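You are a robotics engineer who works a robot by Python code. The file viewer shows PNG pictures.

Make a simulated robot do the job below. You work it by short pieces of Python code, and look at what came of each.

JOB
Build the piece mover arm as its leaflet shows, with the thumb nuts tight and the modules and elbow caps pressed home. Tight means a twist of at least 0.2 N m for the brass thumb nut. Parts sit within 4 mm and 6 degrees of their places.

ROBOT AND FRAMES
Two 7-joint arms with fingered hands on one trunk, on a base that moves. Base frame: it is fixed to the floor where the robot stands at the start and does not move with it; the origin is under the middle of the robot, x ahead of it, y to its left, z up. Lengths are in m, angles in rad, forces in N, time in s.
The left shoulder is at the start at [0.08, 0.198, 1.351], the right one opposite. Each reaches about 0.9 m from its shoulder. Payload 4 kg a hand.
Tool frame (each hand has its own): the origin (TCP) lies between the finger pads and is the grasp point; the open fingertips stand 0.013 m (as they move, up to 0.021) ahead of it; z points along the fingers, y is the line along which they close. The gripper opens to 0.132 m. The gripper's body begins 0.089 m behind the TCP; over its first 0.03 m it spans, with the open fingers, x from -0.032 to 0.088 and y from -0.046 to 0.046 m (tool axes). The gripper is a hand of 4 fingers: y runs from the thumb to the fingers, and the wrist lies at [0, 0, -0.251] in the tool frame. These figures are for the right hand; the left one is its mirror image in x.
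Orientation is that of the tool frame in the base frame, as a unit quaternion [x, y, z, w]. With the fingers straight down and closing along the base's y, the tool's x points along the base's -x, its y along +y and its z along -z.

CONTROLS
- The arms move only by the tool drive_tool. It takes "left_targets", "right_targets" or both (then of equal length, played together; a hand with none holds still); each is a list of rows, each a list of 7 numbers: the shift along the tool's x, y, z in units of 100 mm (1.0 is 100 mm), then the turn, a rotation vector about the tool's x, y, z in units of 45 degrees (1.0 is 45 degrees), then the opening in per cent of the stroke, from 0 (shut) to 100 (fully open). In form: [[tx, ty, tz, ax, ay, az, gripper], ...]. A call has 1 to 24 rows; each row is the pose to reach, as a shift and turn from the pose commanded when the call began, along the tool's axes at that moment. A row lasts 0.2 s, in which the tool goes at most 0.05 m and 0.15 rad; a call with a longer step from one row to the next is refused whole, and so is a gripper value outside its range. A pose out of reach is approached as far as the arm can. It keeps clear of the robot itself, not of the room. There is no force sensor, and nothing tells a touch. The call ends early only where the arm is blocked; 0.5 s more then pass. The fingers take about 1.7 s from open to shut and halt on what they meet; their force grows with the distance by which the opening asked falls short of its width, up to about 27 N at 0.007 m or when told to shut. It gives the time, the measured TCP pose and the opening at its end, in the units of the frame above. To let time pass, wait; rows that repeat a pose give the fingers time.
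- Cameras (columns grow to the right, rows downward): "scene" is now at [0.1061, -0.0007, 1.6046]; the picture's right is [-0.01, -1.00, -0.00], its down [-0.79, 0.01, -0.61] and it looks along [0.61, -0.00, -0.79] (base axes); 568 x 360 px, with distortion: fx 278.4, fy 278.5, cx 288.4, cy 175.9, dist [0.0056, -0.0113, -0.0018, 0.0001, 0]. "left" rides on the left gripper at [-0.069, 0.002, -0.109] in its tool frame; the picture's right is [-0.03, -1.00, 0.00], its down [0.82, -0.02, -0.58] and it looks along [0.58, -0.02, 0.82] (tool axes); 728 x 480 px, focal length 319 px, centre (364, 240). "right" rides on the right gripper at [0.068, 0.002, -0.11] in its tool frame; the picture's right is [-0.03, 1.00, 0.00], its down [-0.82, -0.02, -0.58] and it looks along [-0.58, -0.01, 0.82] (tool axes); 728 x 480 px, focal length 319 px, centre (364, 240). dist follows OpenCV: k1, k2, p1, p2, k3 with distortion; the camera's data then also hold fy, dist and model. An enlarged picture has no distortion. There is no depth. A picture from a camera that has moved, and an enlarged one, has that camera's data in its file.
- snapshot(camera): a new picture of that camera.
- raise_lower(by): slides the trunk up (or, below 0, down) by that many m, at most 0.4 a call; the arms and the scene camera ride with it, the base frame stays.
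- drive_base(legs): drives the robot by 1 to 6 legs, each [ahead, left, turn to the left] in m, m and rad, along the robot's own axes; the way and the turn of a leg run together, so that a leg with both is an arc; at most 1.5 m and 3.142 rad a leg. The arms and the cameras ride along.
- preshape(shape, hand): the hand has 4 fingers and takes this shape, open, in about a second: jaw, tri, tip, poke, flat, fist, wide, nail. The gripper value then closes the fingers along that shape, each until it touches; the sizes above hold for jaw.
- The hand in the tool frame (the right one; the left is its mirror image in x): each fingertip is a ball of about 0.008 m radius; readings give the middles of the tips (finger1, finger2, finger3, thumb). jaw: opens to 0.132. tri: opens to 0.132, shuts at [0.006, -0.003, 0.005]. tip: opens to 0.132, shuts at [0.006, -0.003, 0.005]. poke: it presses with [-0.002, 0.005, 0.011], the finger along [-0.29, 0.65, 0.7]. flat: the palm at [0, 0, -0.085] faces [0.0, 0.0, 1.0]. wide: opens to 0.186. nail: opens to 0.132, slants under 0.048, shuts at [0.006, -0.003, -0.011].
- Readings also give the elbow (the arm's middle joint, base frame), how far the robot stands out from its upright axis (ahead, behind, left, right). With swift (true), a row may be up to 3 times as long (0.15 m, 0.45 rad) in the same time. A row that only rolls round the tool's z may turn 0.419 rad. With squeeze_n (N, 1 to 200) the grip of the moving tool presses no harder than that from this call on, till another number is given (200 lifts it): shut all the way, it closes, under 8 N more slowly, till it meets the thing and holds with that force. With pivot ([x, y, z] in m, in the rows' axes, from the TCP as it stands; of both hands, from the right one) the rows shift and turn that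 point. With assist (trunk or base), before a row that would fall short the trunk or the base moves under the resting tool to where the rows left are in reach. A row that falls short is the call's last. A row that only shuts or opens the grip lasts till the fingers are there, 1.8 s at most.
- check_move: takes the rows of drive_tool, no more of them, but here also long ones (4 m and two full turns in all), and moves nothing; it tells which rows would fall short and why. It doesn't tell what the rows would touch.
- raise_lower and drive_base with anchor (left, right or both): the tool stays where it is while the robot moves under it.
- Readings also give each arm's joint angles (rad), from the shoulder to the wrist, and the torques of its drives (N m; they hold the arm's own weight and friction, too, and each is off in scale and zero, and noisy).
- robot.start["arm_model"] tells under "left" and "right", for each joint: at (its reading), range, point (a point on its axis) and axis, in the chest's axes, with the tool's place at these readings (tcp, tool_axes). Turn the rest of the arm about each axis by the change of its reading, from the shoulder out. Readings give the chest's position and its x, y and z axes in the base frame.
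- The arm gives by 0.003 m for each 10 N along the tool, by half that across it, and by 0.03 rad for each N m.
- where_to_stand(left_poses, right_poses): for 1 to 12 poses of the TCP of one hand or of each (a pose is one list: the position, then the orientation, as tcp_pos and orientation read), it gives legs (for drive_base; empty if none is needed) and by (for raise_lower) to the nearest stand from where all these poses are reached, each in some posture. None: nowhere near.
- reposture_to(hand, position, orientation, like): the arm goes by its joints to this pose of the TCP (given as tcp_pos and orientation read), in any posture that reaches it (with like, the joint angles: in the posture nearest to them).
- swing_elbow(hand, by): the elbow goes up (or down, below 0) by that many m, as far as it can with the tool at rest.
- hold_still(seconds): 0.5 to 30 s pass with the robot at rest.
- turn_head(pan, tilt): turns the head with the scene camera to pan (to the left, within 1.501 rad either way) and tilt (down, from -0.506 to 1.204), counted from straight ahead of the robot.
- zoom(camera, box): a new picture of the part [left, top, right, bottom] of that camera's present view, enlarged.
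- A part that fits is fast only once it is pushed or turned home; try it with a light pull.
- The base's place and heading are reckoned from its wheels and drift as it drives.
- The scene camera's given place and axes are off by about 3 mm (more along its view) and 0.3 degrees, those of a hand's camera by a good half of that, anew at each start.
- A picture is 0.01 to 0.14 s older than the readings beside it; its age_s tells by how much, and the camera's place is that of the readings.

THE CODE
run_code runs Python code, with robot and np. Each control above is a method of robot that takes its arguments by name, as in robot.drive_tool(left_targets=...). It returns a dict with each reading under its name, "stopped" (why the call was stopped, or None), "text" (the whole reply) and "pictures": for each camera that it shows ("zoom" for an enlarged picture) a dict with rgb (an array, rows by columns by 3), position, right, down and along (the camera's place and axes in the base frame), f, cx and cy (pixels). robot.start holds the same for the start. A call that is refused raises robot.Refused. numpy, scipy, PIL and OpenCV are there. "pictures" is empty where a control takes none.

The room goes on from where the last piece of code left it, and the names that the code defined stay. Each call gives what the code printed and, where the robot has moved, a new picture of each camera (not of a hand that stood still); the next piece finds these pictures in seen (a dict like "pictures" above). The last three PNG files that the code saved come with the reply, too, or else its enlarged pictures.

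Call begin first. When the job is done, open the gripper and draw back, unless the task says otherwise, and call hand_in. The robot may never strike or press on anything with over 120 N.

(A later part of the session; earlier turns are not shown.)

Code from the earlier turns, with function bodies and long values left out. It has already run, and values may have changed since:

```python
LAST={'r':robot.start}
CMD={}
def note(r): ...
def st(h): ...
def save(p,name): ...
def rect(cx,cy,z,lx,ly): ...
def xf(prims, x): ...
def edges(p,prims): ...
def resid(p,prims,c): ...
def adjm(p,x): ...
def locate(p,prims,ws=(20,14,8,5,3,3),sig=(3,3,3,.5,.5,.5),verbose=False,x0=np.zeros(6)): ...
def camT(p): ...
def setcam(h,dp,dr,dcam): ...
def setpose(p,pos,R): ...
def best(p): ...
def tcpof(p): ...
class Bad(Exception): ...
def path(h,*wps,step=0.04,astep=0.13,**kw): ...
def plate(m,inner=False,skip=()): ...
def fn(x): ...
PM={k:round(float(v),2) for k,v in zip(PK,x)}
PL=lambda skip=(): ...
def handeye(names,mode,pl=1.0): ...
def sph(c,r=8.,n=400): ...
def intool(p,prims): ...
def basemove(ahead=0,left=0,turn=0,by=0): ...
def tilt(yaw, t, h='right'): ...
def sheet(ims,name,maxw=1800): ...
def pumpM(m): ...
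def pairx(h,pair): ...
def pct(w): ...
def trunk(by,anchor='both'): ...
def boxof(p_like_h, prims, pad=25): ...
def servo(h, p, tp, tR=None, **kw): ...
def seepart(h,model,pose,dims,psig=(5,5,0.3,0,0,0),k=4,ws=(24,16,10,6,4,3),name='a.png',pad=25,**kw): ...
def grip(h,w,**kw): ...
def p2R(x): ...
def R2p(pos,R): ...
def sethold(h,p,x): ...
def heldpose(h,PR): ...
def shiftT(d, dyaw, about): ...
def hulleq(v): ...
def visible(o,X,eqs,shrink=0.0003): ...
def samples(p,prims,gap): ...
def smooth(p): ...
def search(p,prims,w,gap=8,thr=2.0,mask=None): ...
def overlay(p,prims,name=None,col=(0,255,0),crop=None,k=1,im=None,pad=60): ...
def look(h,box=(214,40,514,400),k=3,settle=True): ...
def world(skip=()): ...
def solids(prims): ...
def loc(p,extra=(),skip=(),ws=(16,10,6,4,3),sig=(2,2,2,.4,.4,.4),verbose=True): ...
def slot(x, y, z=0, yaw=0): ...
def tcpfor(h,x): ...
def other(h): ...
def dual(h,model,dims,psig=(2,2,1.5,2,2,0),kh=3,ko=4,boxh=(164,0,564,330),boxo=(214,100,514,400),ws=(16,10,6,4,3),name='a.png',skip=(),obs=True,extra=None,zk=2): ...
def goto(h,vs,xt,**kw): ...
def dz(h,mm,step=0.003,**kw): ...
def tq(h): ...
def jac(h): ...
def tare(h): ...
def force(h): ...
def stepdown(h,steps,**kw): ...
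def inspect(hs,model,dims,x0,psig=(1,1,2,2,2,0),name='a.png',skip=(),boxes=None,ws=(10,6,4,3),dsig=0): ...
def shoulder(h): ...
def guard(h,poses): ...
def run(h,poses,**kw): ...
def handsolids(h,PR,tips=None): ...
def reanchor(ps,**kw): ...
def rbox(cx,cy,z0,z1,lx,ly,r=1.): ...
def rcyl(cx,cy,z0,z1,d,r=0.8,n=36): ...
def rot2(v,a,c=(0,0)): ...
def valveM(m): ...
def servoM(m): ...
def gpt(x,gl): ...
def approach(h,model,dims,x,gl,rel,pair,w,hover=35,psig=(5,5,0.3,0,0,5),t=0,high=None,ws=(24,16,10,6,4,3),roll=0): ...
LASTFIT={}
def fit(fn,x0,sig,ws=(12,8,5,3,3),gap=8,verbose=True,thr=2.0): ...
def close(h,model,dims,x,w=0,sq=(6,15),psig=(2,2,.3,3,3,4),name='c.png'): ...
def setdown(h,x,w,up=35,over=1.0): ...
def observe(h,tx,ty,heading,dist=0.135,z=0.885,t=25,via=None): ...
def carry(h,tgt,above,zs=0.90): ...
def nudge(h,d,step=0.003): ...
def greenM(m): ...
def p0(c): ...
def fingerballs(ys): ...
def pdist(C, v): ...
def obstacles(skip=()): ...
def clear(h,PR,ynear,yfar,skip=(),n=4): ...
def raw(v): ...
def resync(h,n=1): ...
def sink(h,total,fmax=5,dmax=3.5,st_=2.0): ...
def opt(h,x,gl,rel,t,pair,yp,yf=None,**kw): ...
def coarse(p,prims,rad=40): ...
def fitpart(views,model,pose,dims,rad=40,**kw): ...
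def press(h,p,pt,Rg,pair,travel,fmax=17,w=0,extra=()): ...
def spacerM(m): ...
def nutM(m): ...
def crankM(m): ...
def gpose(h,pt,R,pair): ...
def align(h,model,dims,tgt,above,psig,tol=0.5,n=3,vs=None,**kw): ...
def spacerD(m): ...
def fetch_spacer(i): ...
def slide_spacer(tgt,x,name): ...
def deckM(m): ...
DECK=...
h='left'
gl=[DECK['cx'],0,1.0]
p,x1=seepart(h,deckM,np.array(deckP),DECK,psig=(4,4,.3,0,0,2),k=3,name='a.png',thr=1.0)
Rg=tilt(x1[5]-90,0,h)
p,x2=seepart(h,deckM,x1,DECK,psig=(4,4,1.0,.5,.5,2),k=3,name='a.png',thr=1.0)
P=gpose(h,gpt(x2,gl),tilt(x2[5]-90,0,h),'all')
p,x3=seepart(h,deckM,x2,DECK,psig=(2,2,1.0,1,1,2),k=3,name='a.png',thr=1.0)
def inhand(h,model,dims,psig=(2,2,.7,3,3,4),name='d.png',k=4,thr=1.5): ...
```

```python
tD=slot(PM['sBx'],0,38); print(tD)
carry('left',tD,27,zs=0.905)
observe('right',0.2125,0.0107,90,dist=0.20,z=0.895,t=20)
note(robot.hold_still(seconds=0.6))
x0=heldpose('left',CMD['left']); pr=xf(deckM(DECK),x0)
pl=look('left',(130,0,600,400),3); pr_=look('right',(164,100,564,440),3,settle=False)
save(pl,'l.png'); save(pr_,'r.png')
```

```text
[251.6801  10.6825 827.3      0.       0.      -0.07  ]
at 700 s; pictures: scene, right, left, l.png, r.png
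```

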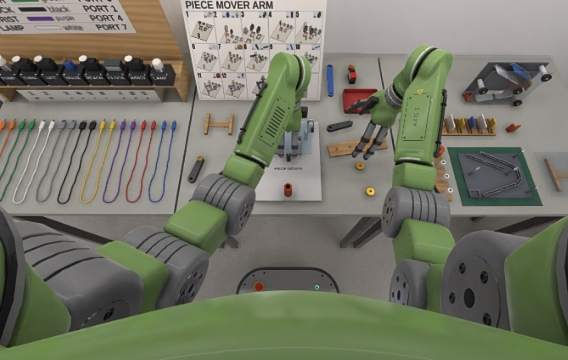

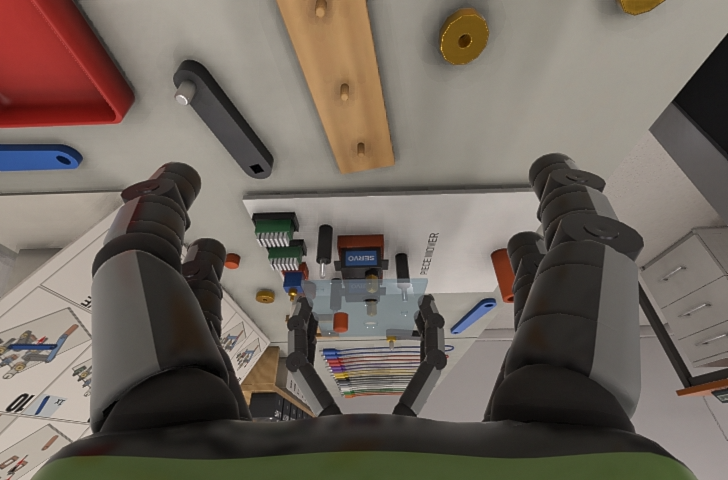

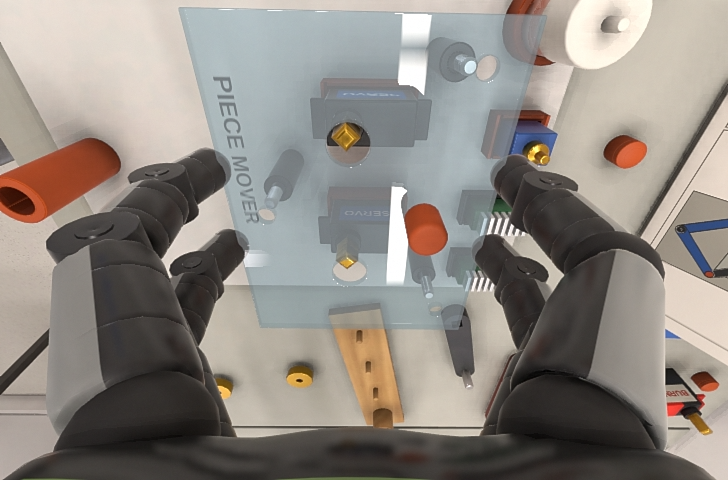

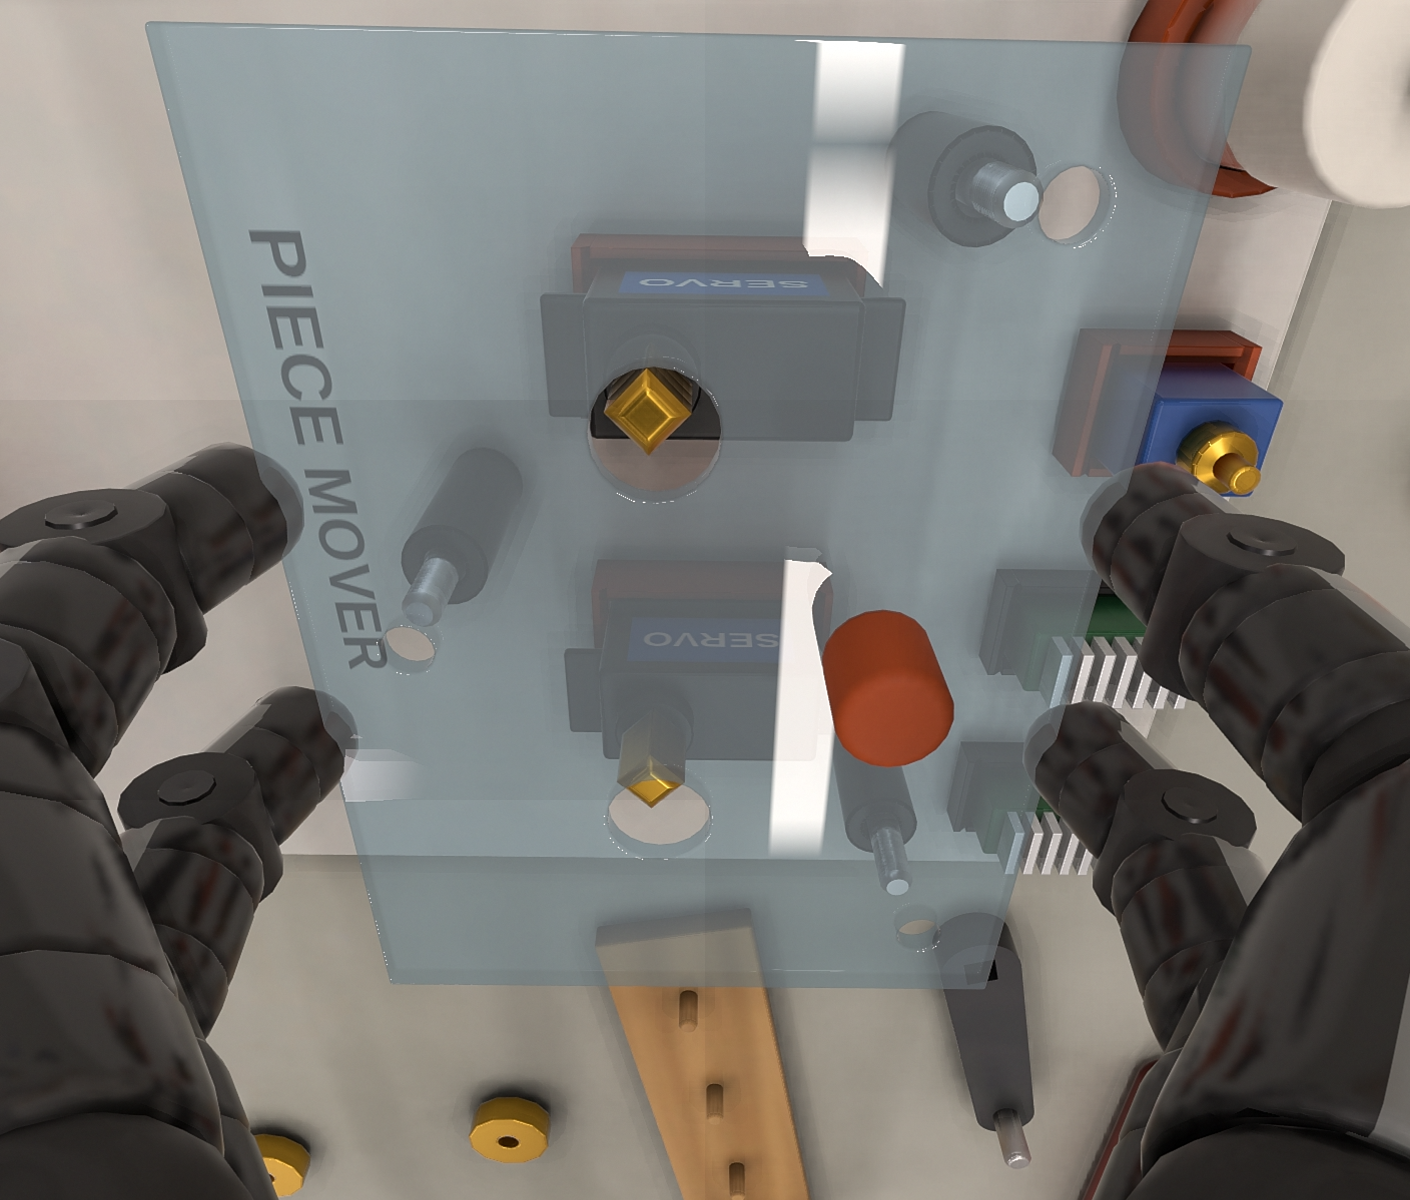

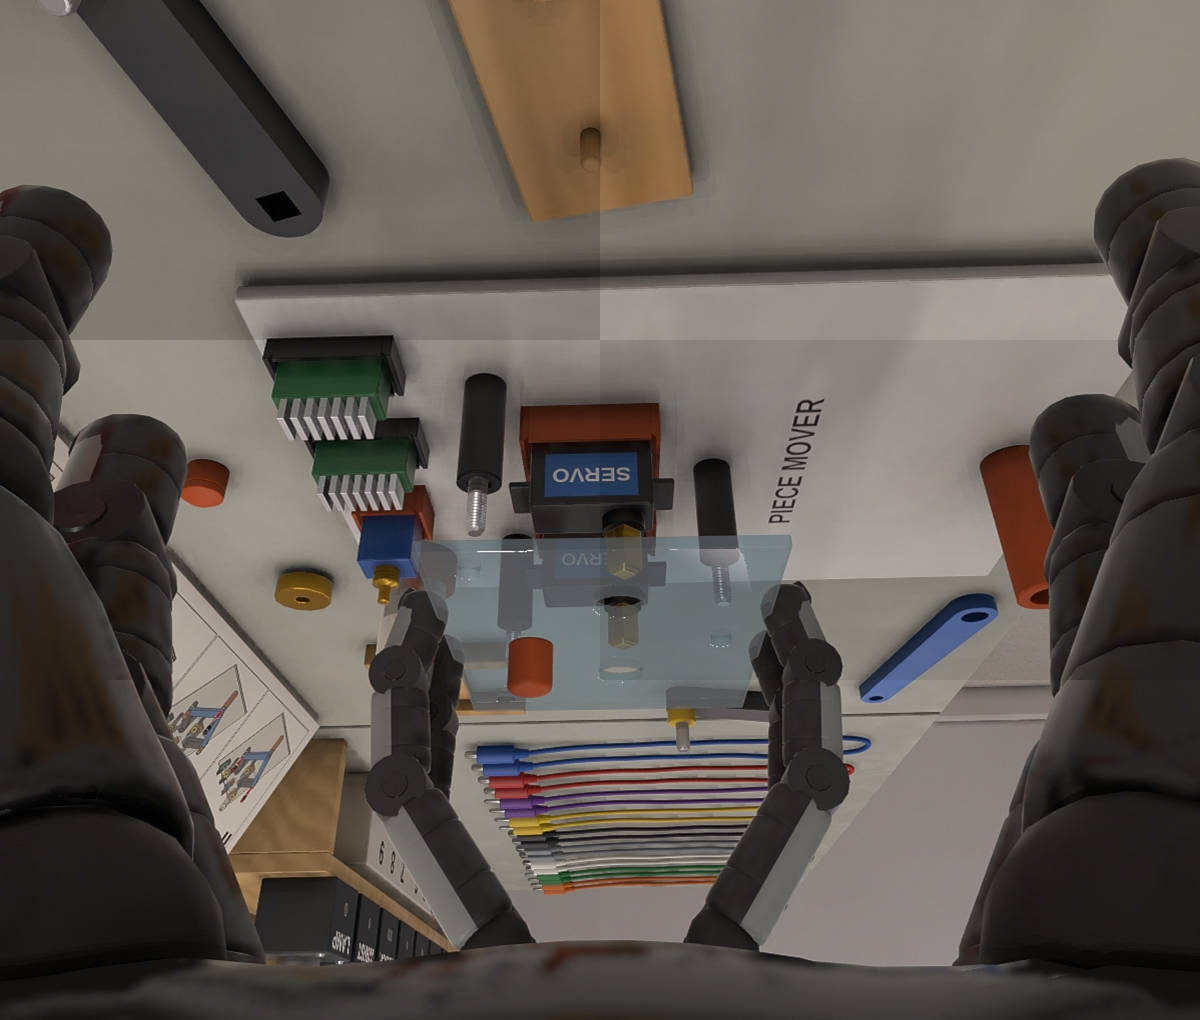

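```python
def deckcheck(name='a.png'):
    pl=loc(look('left',(130,0,600,400),3)); xa=heldpose('left',tcpof(pl))
    x,_=fitpart([pl],deckM,xa,DECK,psig=(1,1,1,1,1,1),dsig=0,csig=(0,0),ws=(6,4,3),name=None,thr=1.0,rad=0,verbose=False)
    q=loc(look('right',(234,180,494,380),4,settle=False))
    xb,_=fitpart([q],deckM,xa,DECK,psig=(2,2,2,.3,.3,1),dsig=0,csig=(0,0),ws=(8,6,4,3),name=None,thr=1.0,rad=0,verbose=False)
    print('held',(xa-tD).round(2),'\nfit',(x-tD).round(2),'\nright',(xb-tD).round(2),LASTFIT['inl'])
    im=overlay(pl,world(),col=(255,120,0)); im=overlay(pl,xf(deckM(DECK),xa),im=im); save(im,name)
    im=overlay(q,world(),col=(255,120,0)); im=overlay(q,xf(deckM(DECK),xa),im=im); save(im,'b.png')
    return pl,xa
pl,xa=deckcheck()
goto('left',[pl],tD+[0,0,19,0,0,0],step=0.003)
pl,xa=deckcheck()
```

```text
fit: n 1226 inl 0.77 med 0.41 |   cam left corr [ 0.87 -0.18  0.33  0.06 -0.19  0.13] sd [0.11 0.12 0.06 0.03 0.03 0.02]
fit: n 1038 inl 0.91 med 0.37 |   cam right corr [ 0.4   1.94  0.6   0.23 -0.04  0.  ] sd [0.31 0.24 0.19 0.04 0.05 0.03]
held [ 1.88  1.03 25.79  0.05  0.22 -0.3 ] 
fit [ 1.82  1.05 25.69 -0.04  0.26 -0.26] 
right [ 1.86  1.31 25.64  0.39  0.36 -0.16] 0.8734177215189873
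fit: n 1209 inl 0.72 med 0.45 |   cam left corr [ 0.95  0.37 -0.35  0.09 -0.21  0.16] sd [0.11 0.11 0.06 0.03 0.03 0.02]
fit: n 1028 inl 0.91 med 0.40 |   cam right corr [ 0.41  1.91  0.59  0.23 -0.04  0.  ] sd [0.31 0.25 0.19 0.04 0.05 0.03]
held [-0.97 -0.12 19.49  0.06  0.22 -0.3 ] 
fit [-1.03 -0.09 19.4  -0.04  0.26 -0.26] 
right [-1.01  0.18 19.35  0.41  0.36 -0.13] 0.8664987405541562
at 703 s; pictures: scene, left, a.png, b.png
```

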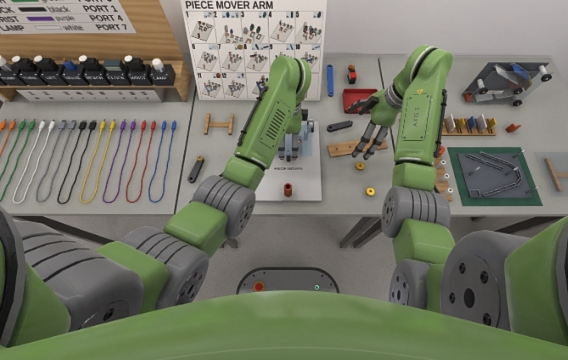

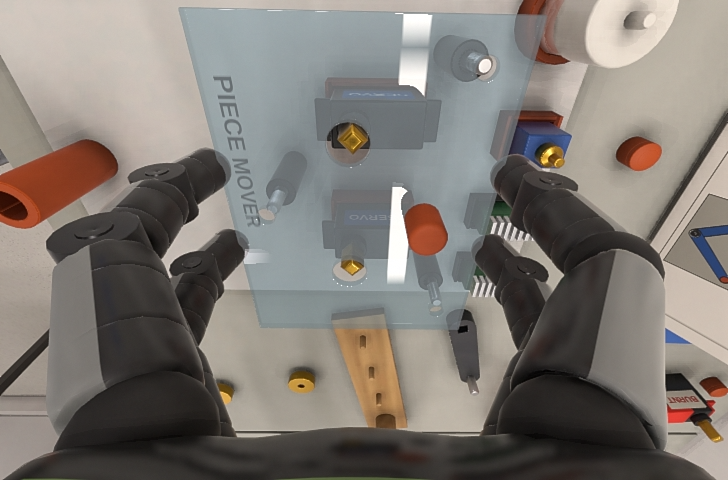

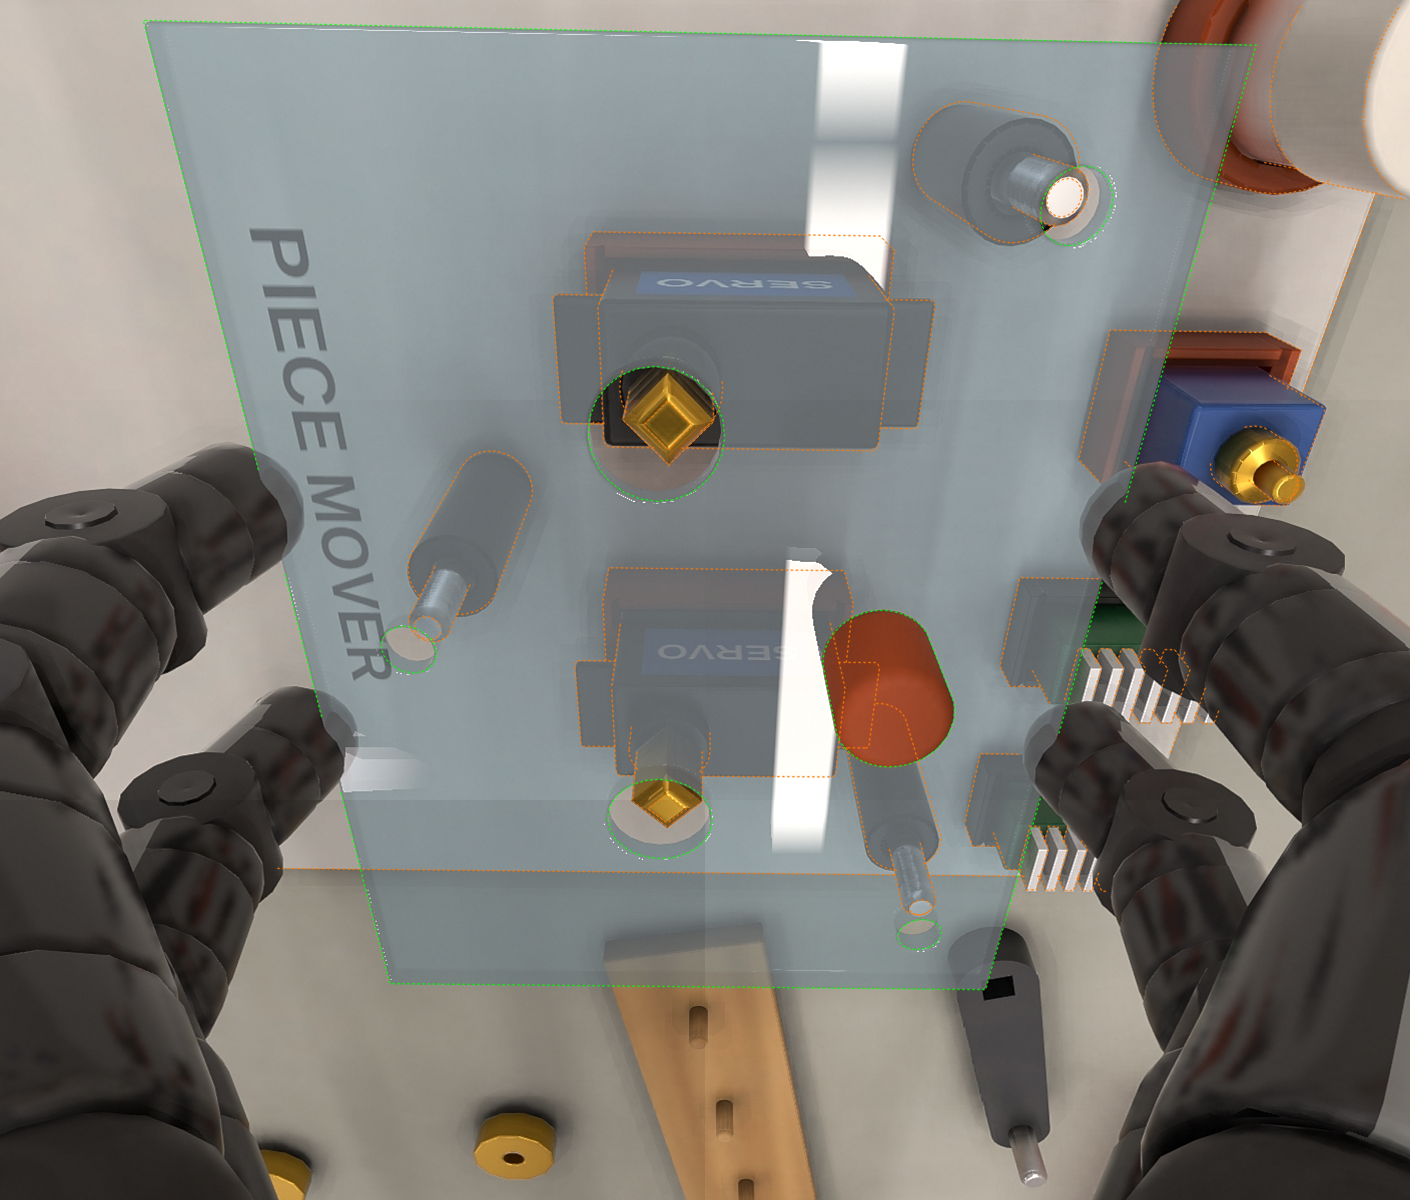

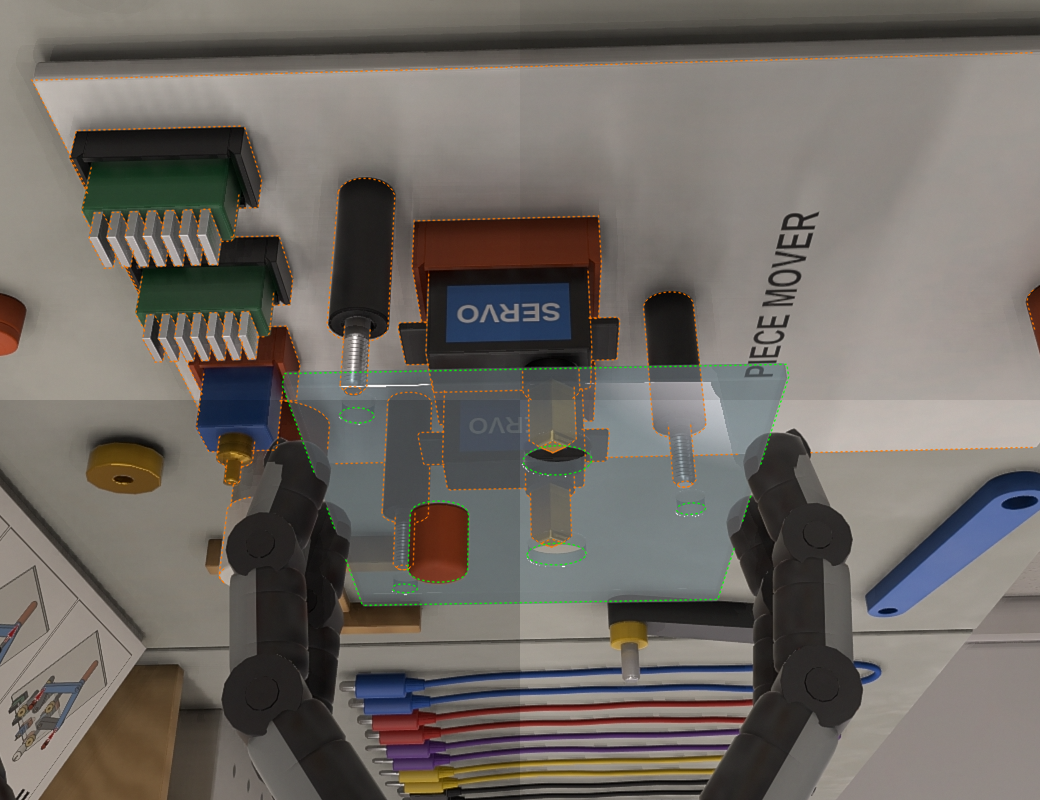

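```python
goto('left',[pl],tD+[-0.2,0,17.6,0,0,0],step=0.003)
pl,xa=deckcheck()
```

```text
fit: n 1228 inl 0.73 med 0.44 |   cam left corr [ 1.46  0.55 -0.15  0.07 -0.13  0.16] sd [0.1  0.11 0.05 0.03 0.03 0.02]
fit: n 1023 inl 0.90 med 0.40 |   cam right corr [ 0.44  1.93  0.54  0.23 -0.04  0.  ] sd [0.31 0.25 0.19 0.04 0.05 0.03]
held [ 0.78 -0.36 18.43  0.1  -0.22  0.2 ] 
fit [ 0.73 -0.33 18.34  0.   -0.18  0.24] 
right [ 0.74 -0.01 18.27  0.43 -0.09  0.36] 0.8771929824561403
at 704 s; pictures: scene, a.png, b.png
```

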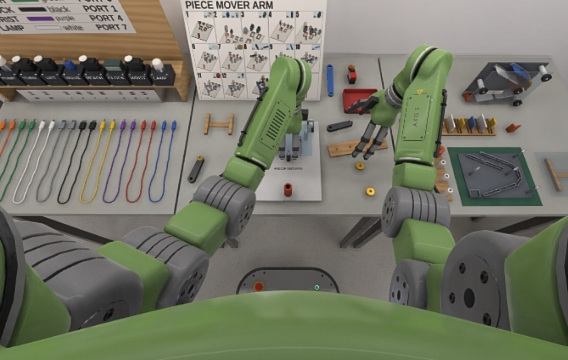

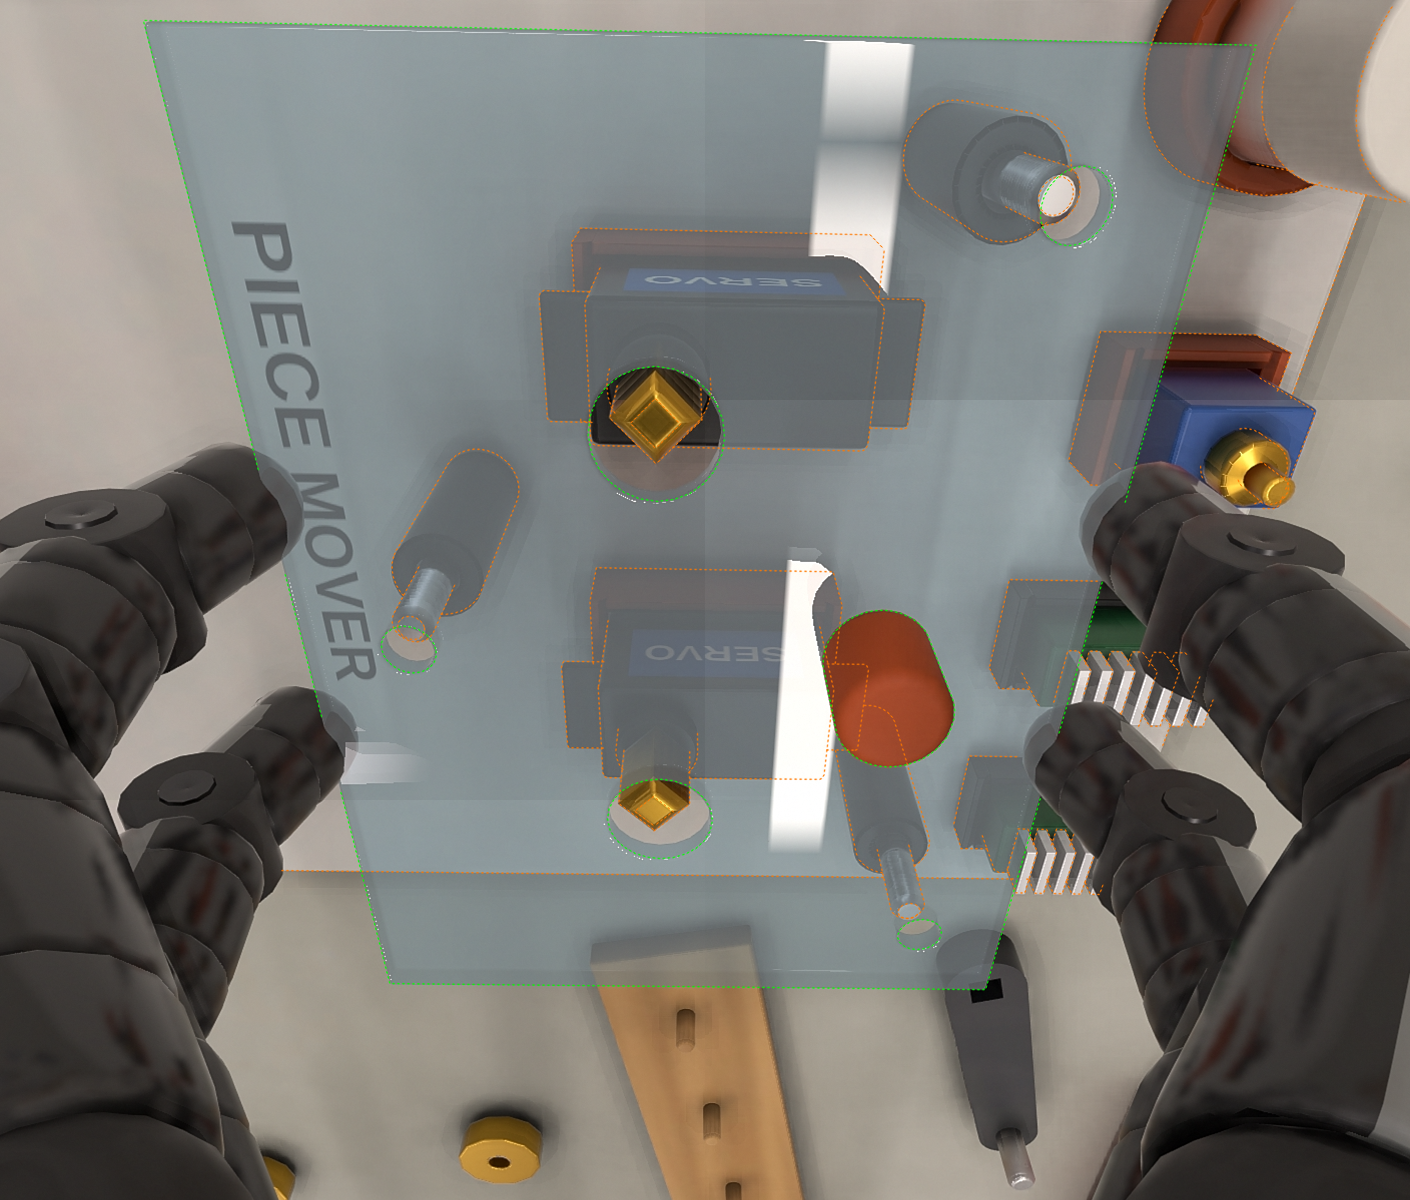

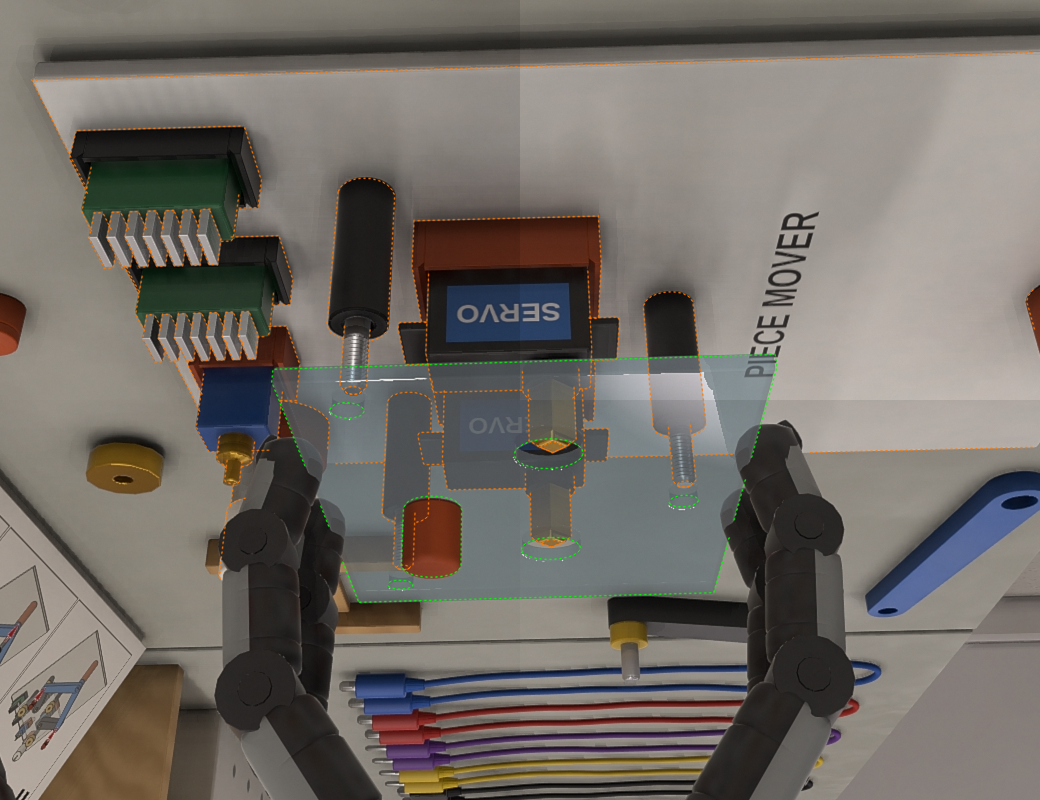

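```python
nudge('left',[-0.5,0.2,-0.5]); note(robot.hold_still(seconds=0.5)); tare('left')
sink('left',8,fmax=3,dmax=3.0,st_=2.0)
pl,xa=deckcheck(); print(force('left').round(1))
```

```text
2.0:lag0.7,F0.5  4.0:lag0.6,F-0.2  6.0:lag-1.1,F0.6  8.0:lag-0.0,F1.0  
fit: n 1211 inl 0.73 med 0.47 |   cam left corr [ 0.47  0.05 -0.01  0.07 -0.16  0.15] sd [0.1  0.1  0.05 0.03 0.03 0.02]
fit: n 1010 inl 0.88 med 0.41 |   cam right corr [ 0.36  1.89  0.58  0.22 -0.03 -0.  ] sd [0.34 0.26 0.2  0.05 0.06 0.03]
held [-0.01 -0.    8.97  0.11 -0.2   0.19] 
fit [-0.05  0.03  8.89  0.03 -0.17  0.24] 
right [-0.05  0.4   8.78  0.44 -0.11  0.31] 0.8273972602739726
[-0.3  0.3  0.4]
at 708 s; pictures: scene, left, a.png, b.png
```

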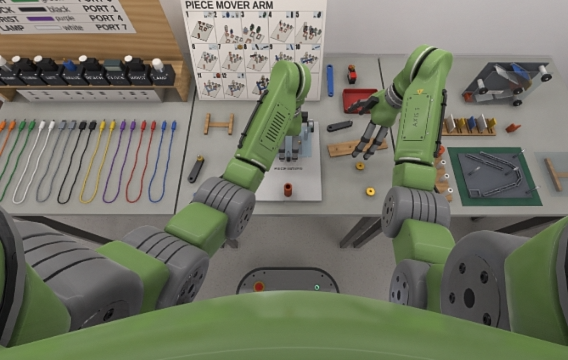

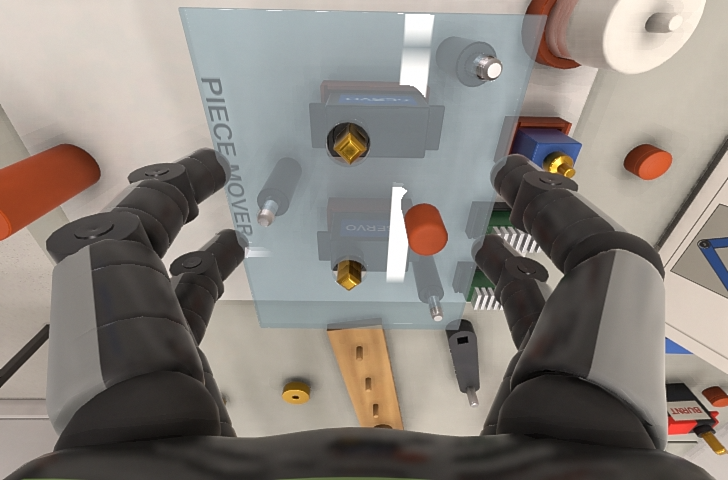

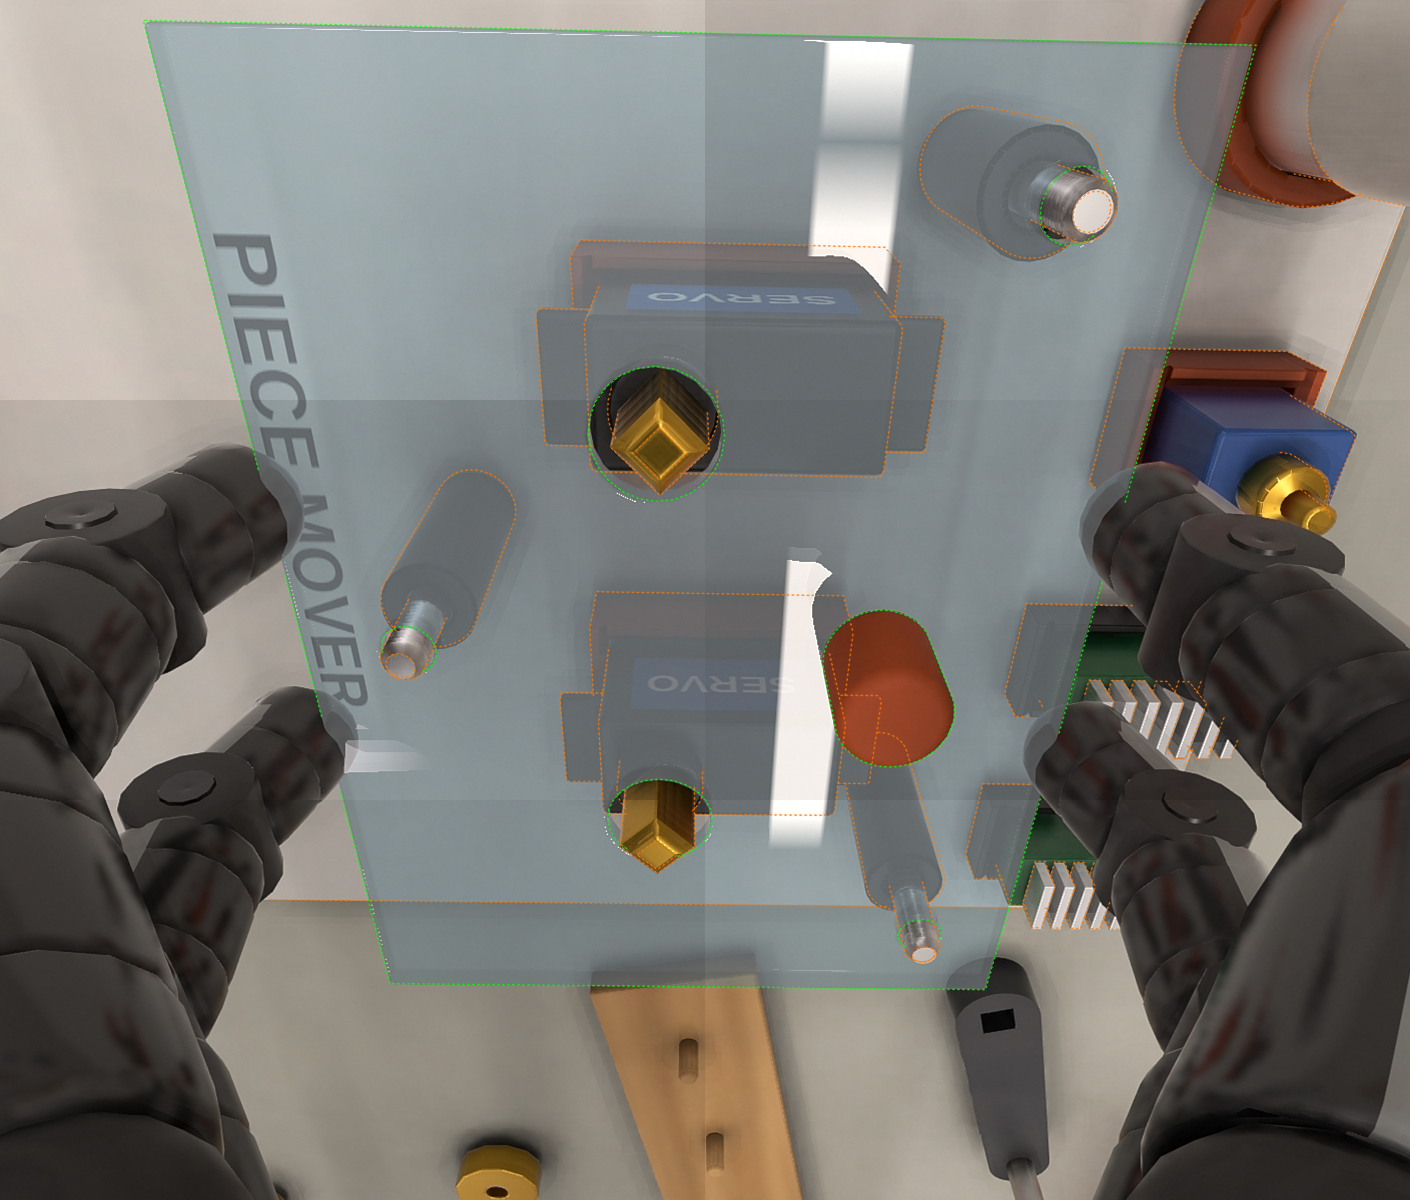

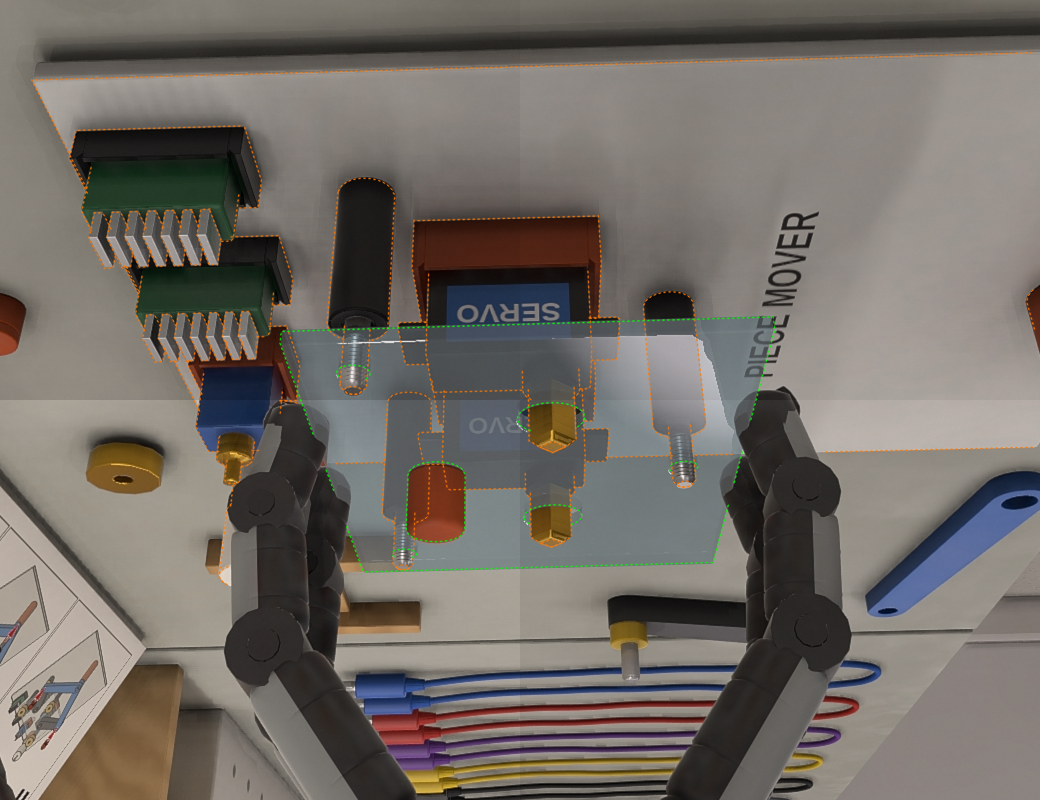

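```python
sink('left',10.5,fmax=3,dmax=3.0,st_=1.5)
pl,xa=deckcheck(); print(force('left').round(1))
```

```text
1.5:lag0.1,F0.6  3.0:lag0.3,F1.2  4.5:lag-0.0,F0.7  6.0:lag0.6,F1.0  7.5:lag-1.1,F0.7  9.0:lag-0.4,F-0.1  10.5:lag-0.5,F2.4  
fit: n 1222 inl 0.72 med 0.55 |   cam left corr [ 1.05  1.05 -0.78  0.12 -0.21  0.17] sd [0.09 0.09 0.05 0.03 0.03 0.02]
fit: n 984 inl 0.89 med 0.40 |   cam right corr [ 0.42  1.95  0.6   0.23 -0.04  0.  ] sd [0.33 0.27 0.19 0.05 0.06 0.03]
held [-0.16 -0.21 -0.21  0.13 -0.17  0.19] 
fit [-0.21 -0.21 -0.02 -0.18 -0.01  0.23] 
right [-0.14  0.37 -0.23  0.23 -0.01  0.17] 0.8651685393258427
[-0.2 -0.2  3.2]
at 712 s; pictures: scene, left, a.png, b.png
```

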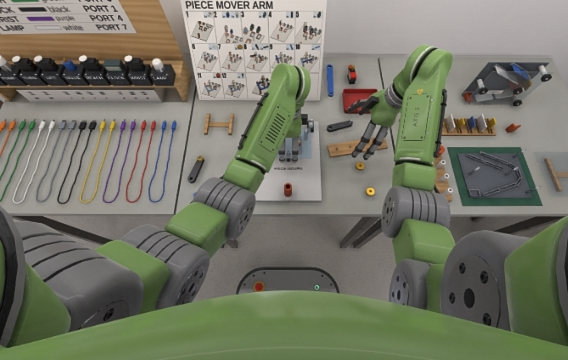

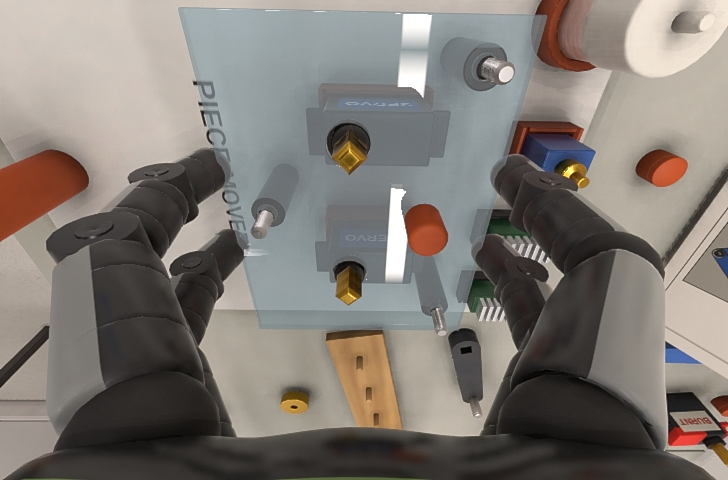

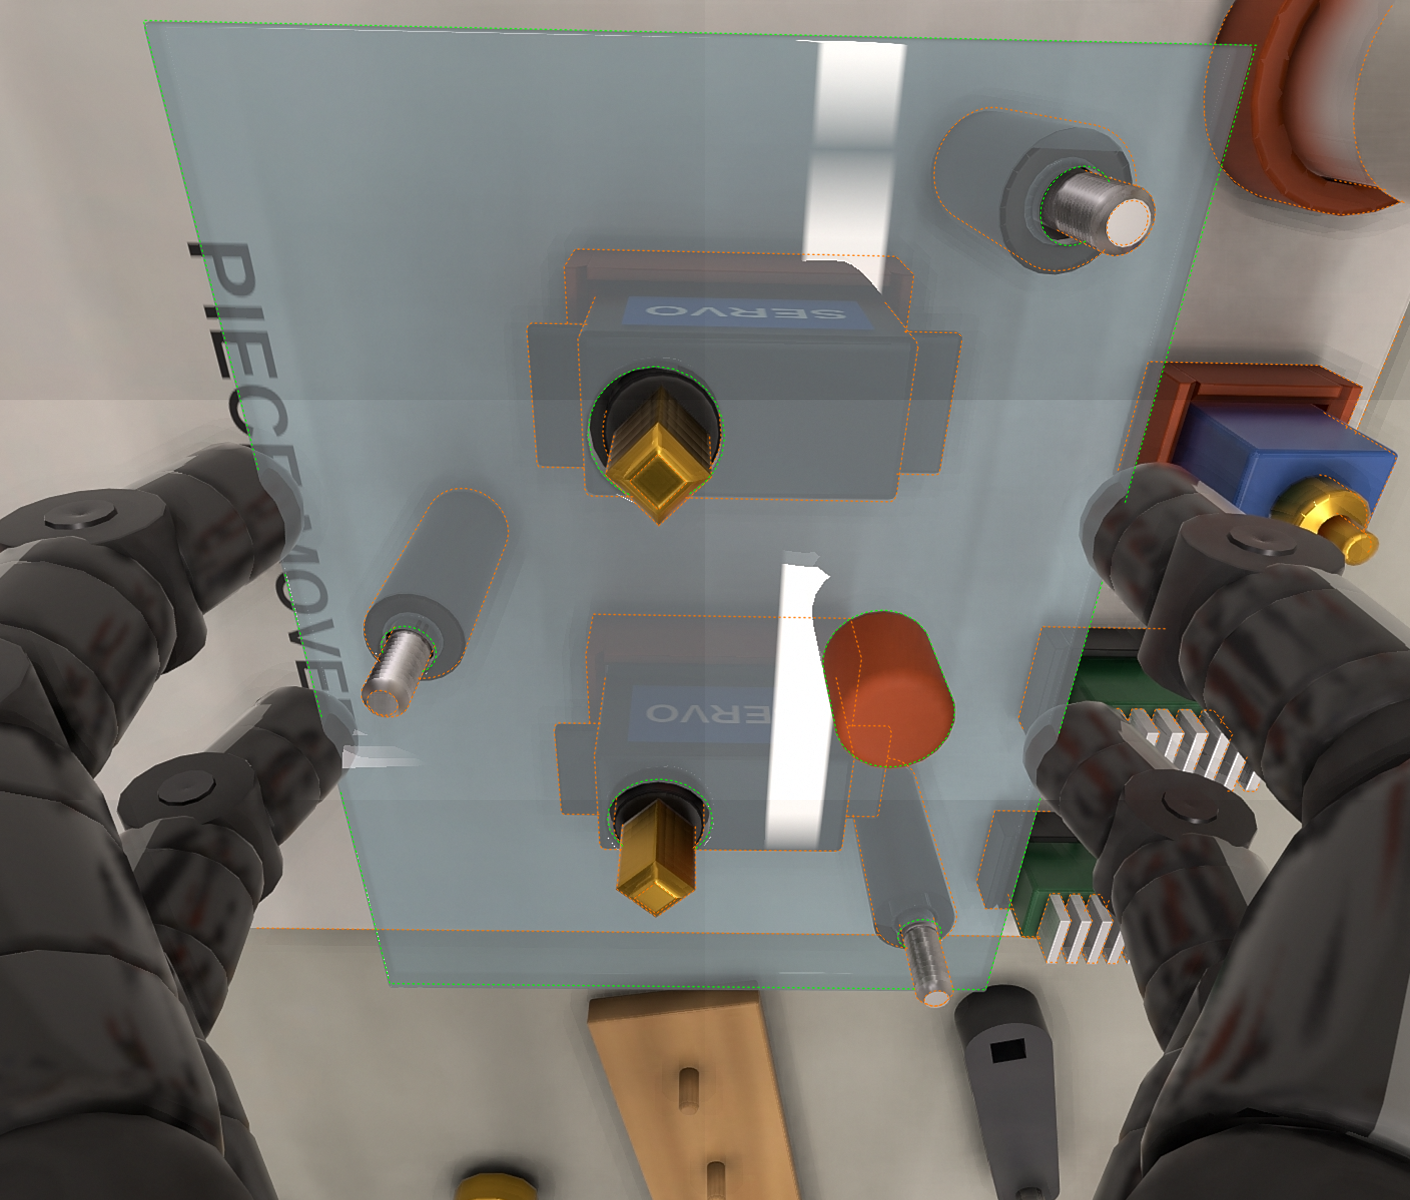

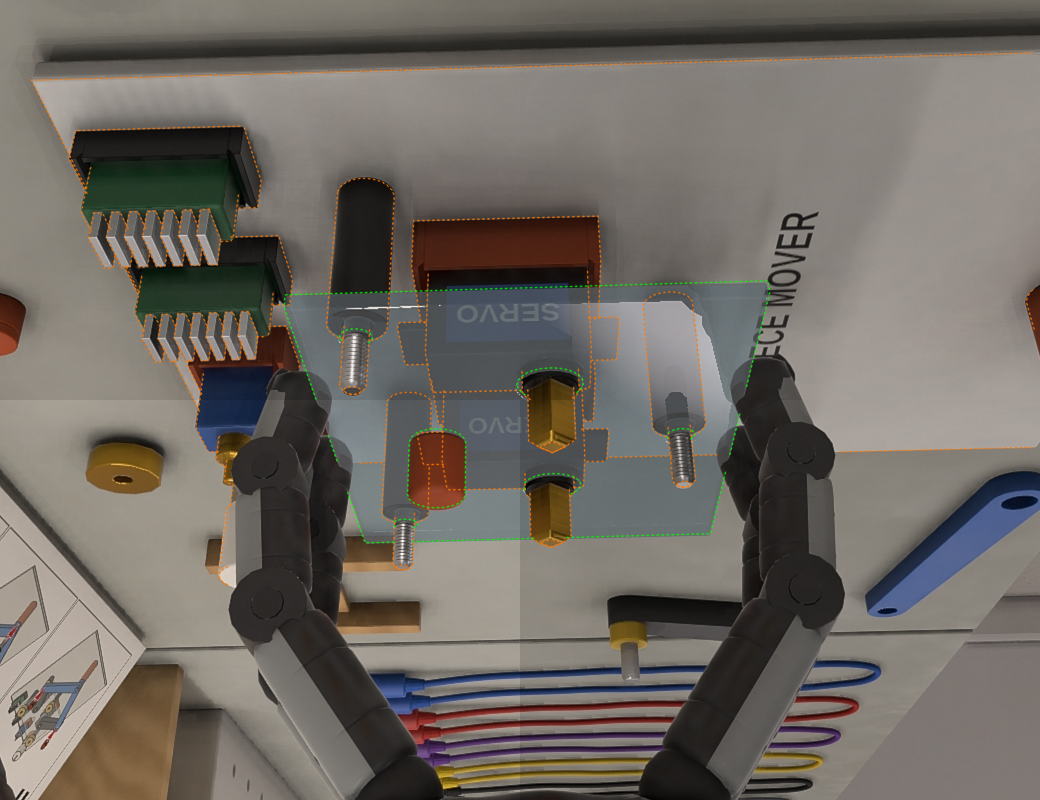

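```python
dz('left',0.7)
print(grip('left',112,squeeze_n=200))
dz('left',12,step=0.004); dz('left',30,step=0.01)
pl=loc(look('left',(130,0,600,400),3)); q=loc(look('right',(234,180,494,380),4,settle=False))
xD,dD=fitpart([pl,q],deckM,tD,DECK,psig=(1,1,1,1,1,1),dsig={'h':1.0,'d':0.5,'D':0.5},csig=(0,0),ws=(6,4,3),name='a.png',thr=1.0,rad=0,k=1)
print((xD-tD).round(2))
```

```text
0.1121
fit: n 1244 inl 0.80 med 0.44 |   cam left corr [ 1.28  0.53 -0.23  0.09 -0.15  0.14] sd [0.13 0.14 0.07 0.04 0.04 0.02]
fit: n 1070 inl 0.89 med 0.39 |   cam right corr [ 0.33  1.89  0.62  0.22 -0.03  0.  ] sd [0.31 0.24 0.19 0.04 0.05 0.03]
fit: n 1182 inl 0.83 med 0.31 | pose [251.45  10.77 826.89  -0.23   0.01   0.14] sd [0.02 0.02 0.09 0.05 0.07 0.02] {'cx': -39.15, 'h': 3.27, 'l': 106.13, 'w': 138.02, 'kx': -14.11, 'kh': 18.75, 'kd': 14.79, 'd': 7.22, 'D': 15.77}
[-0.23  0.09 -0.41 -0.23  0.01  0.21]
at 717 s; pictures: scene, left, a.png
```

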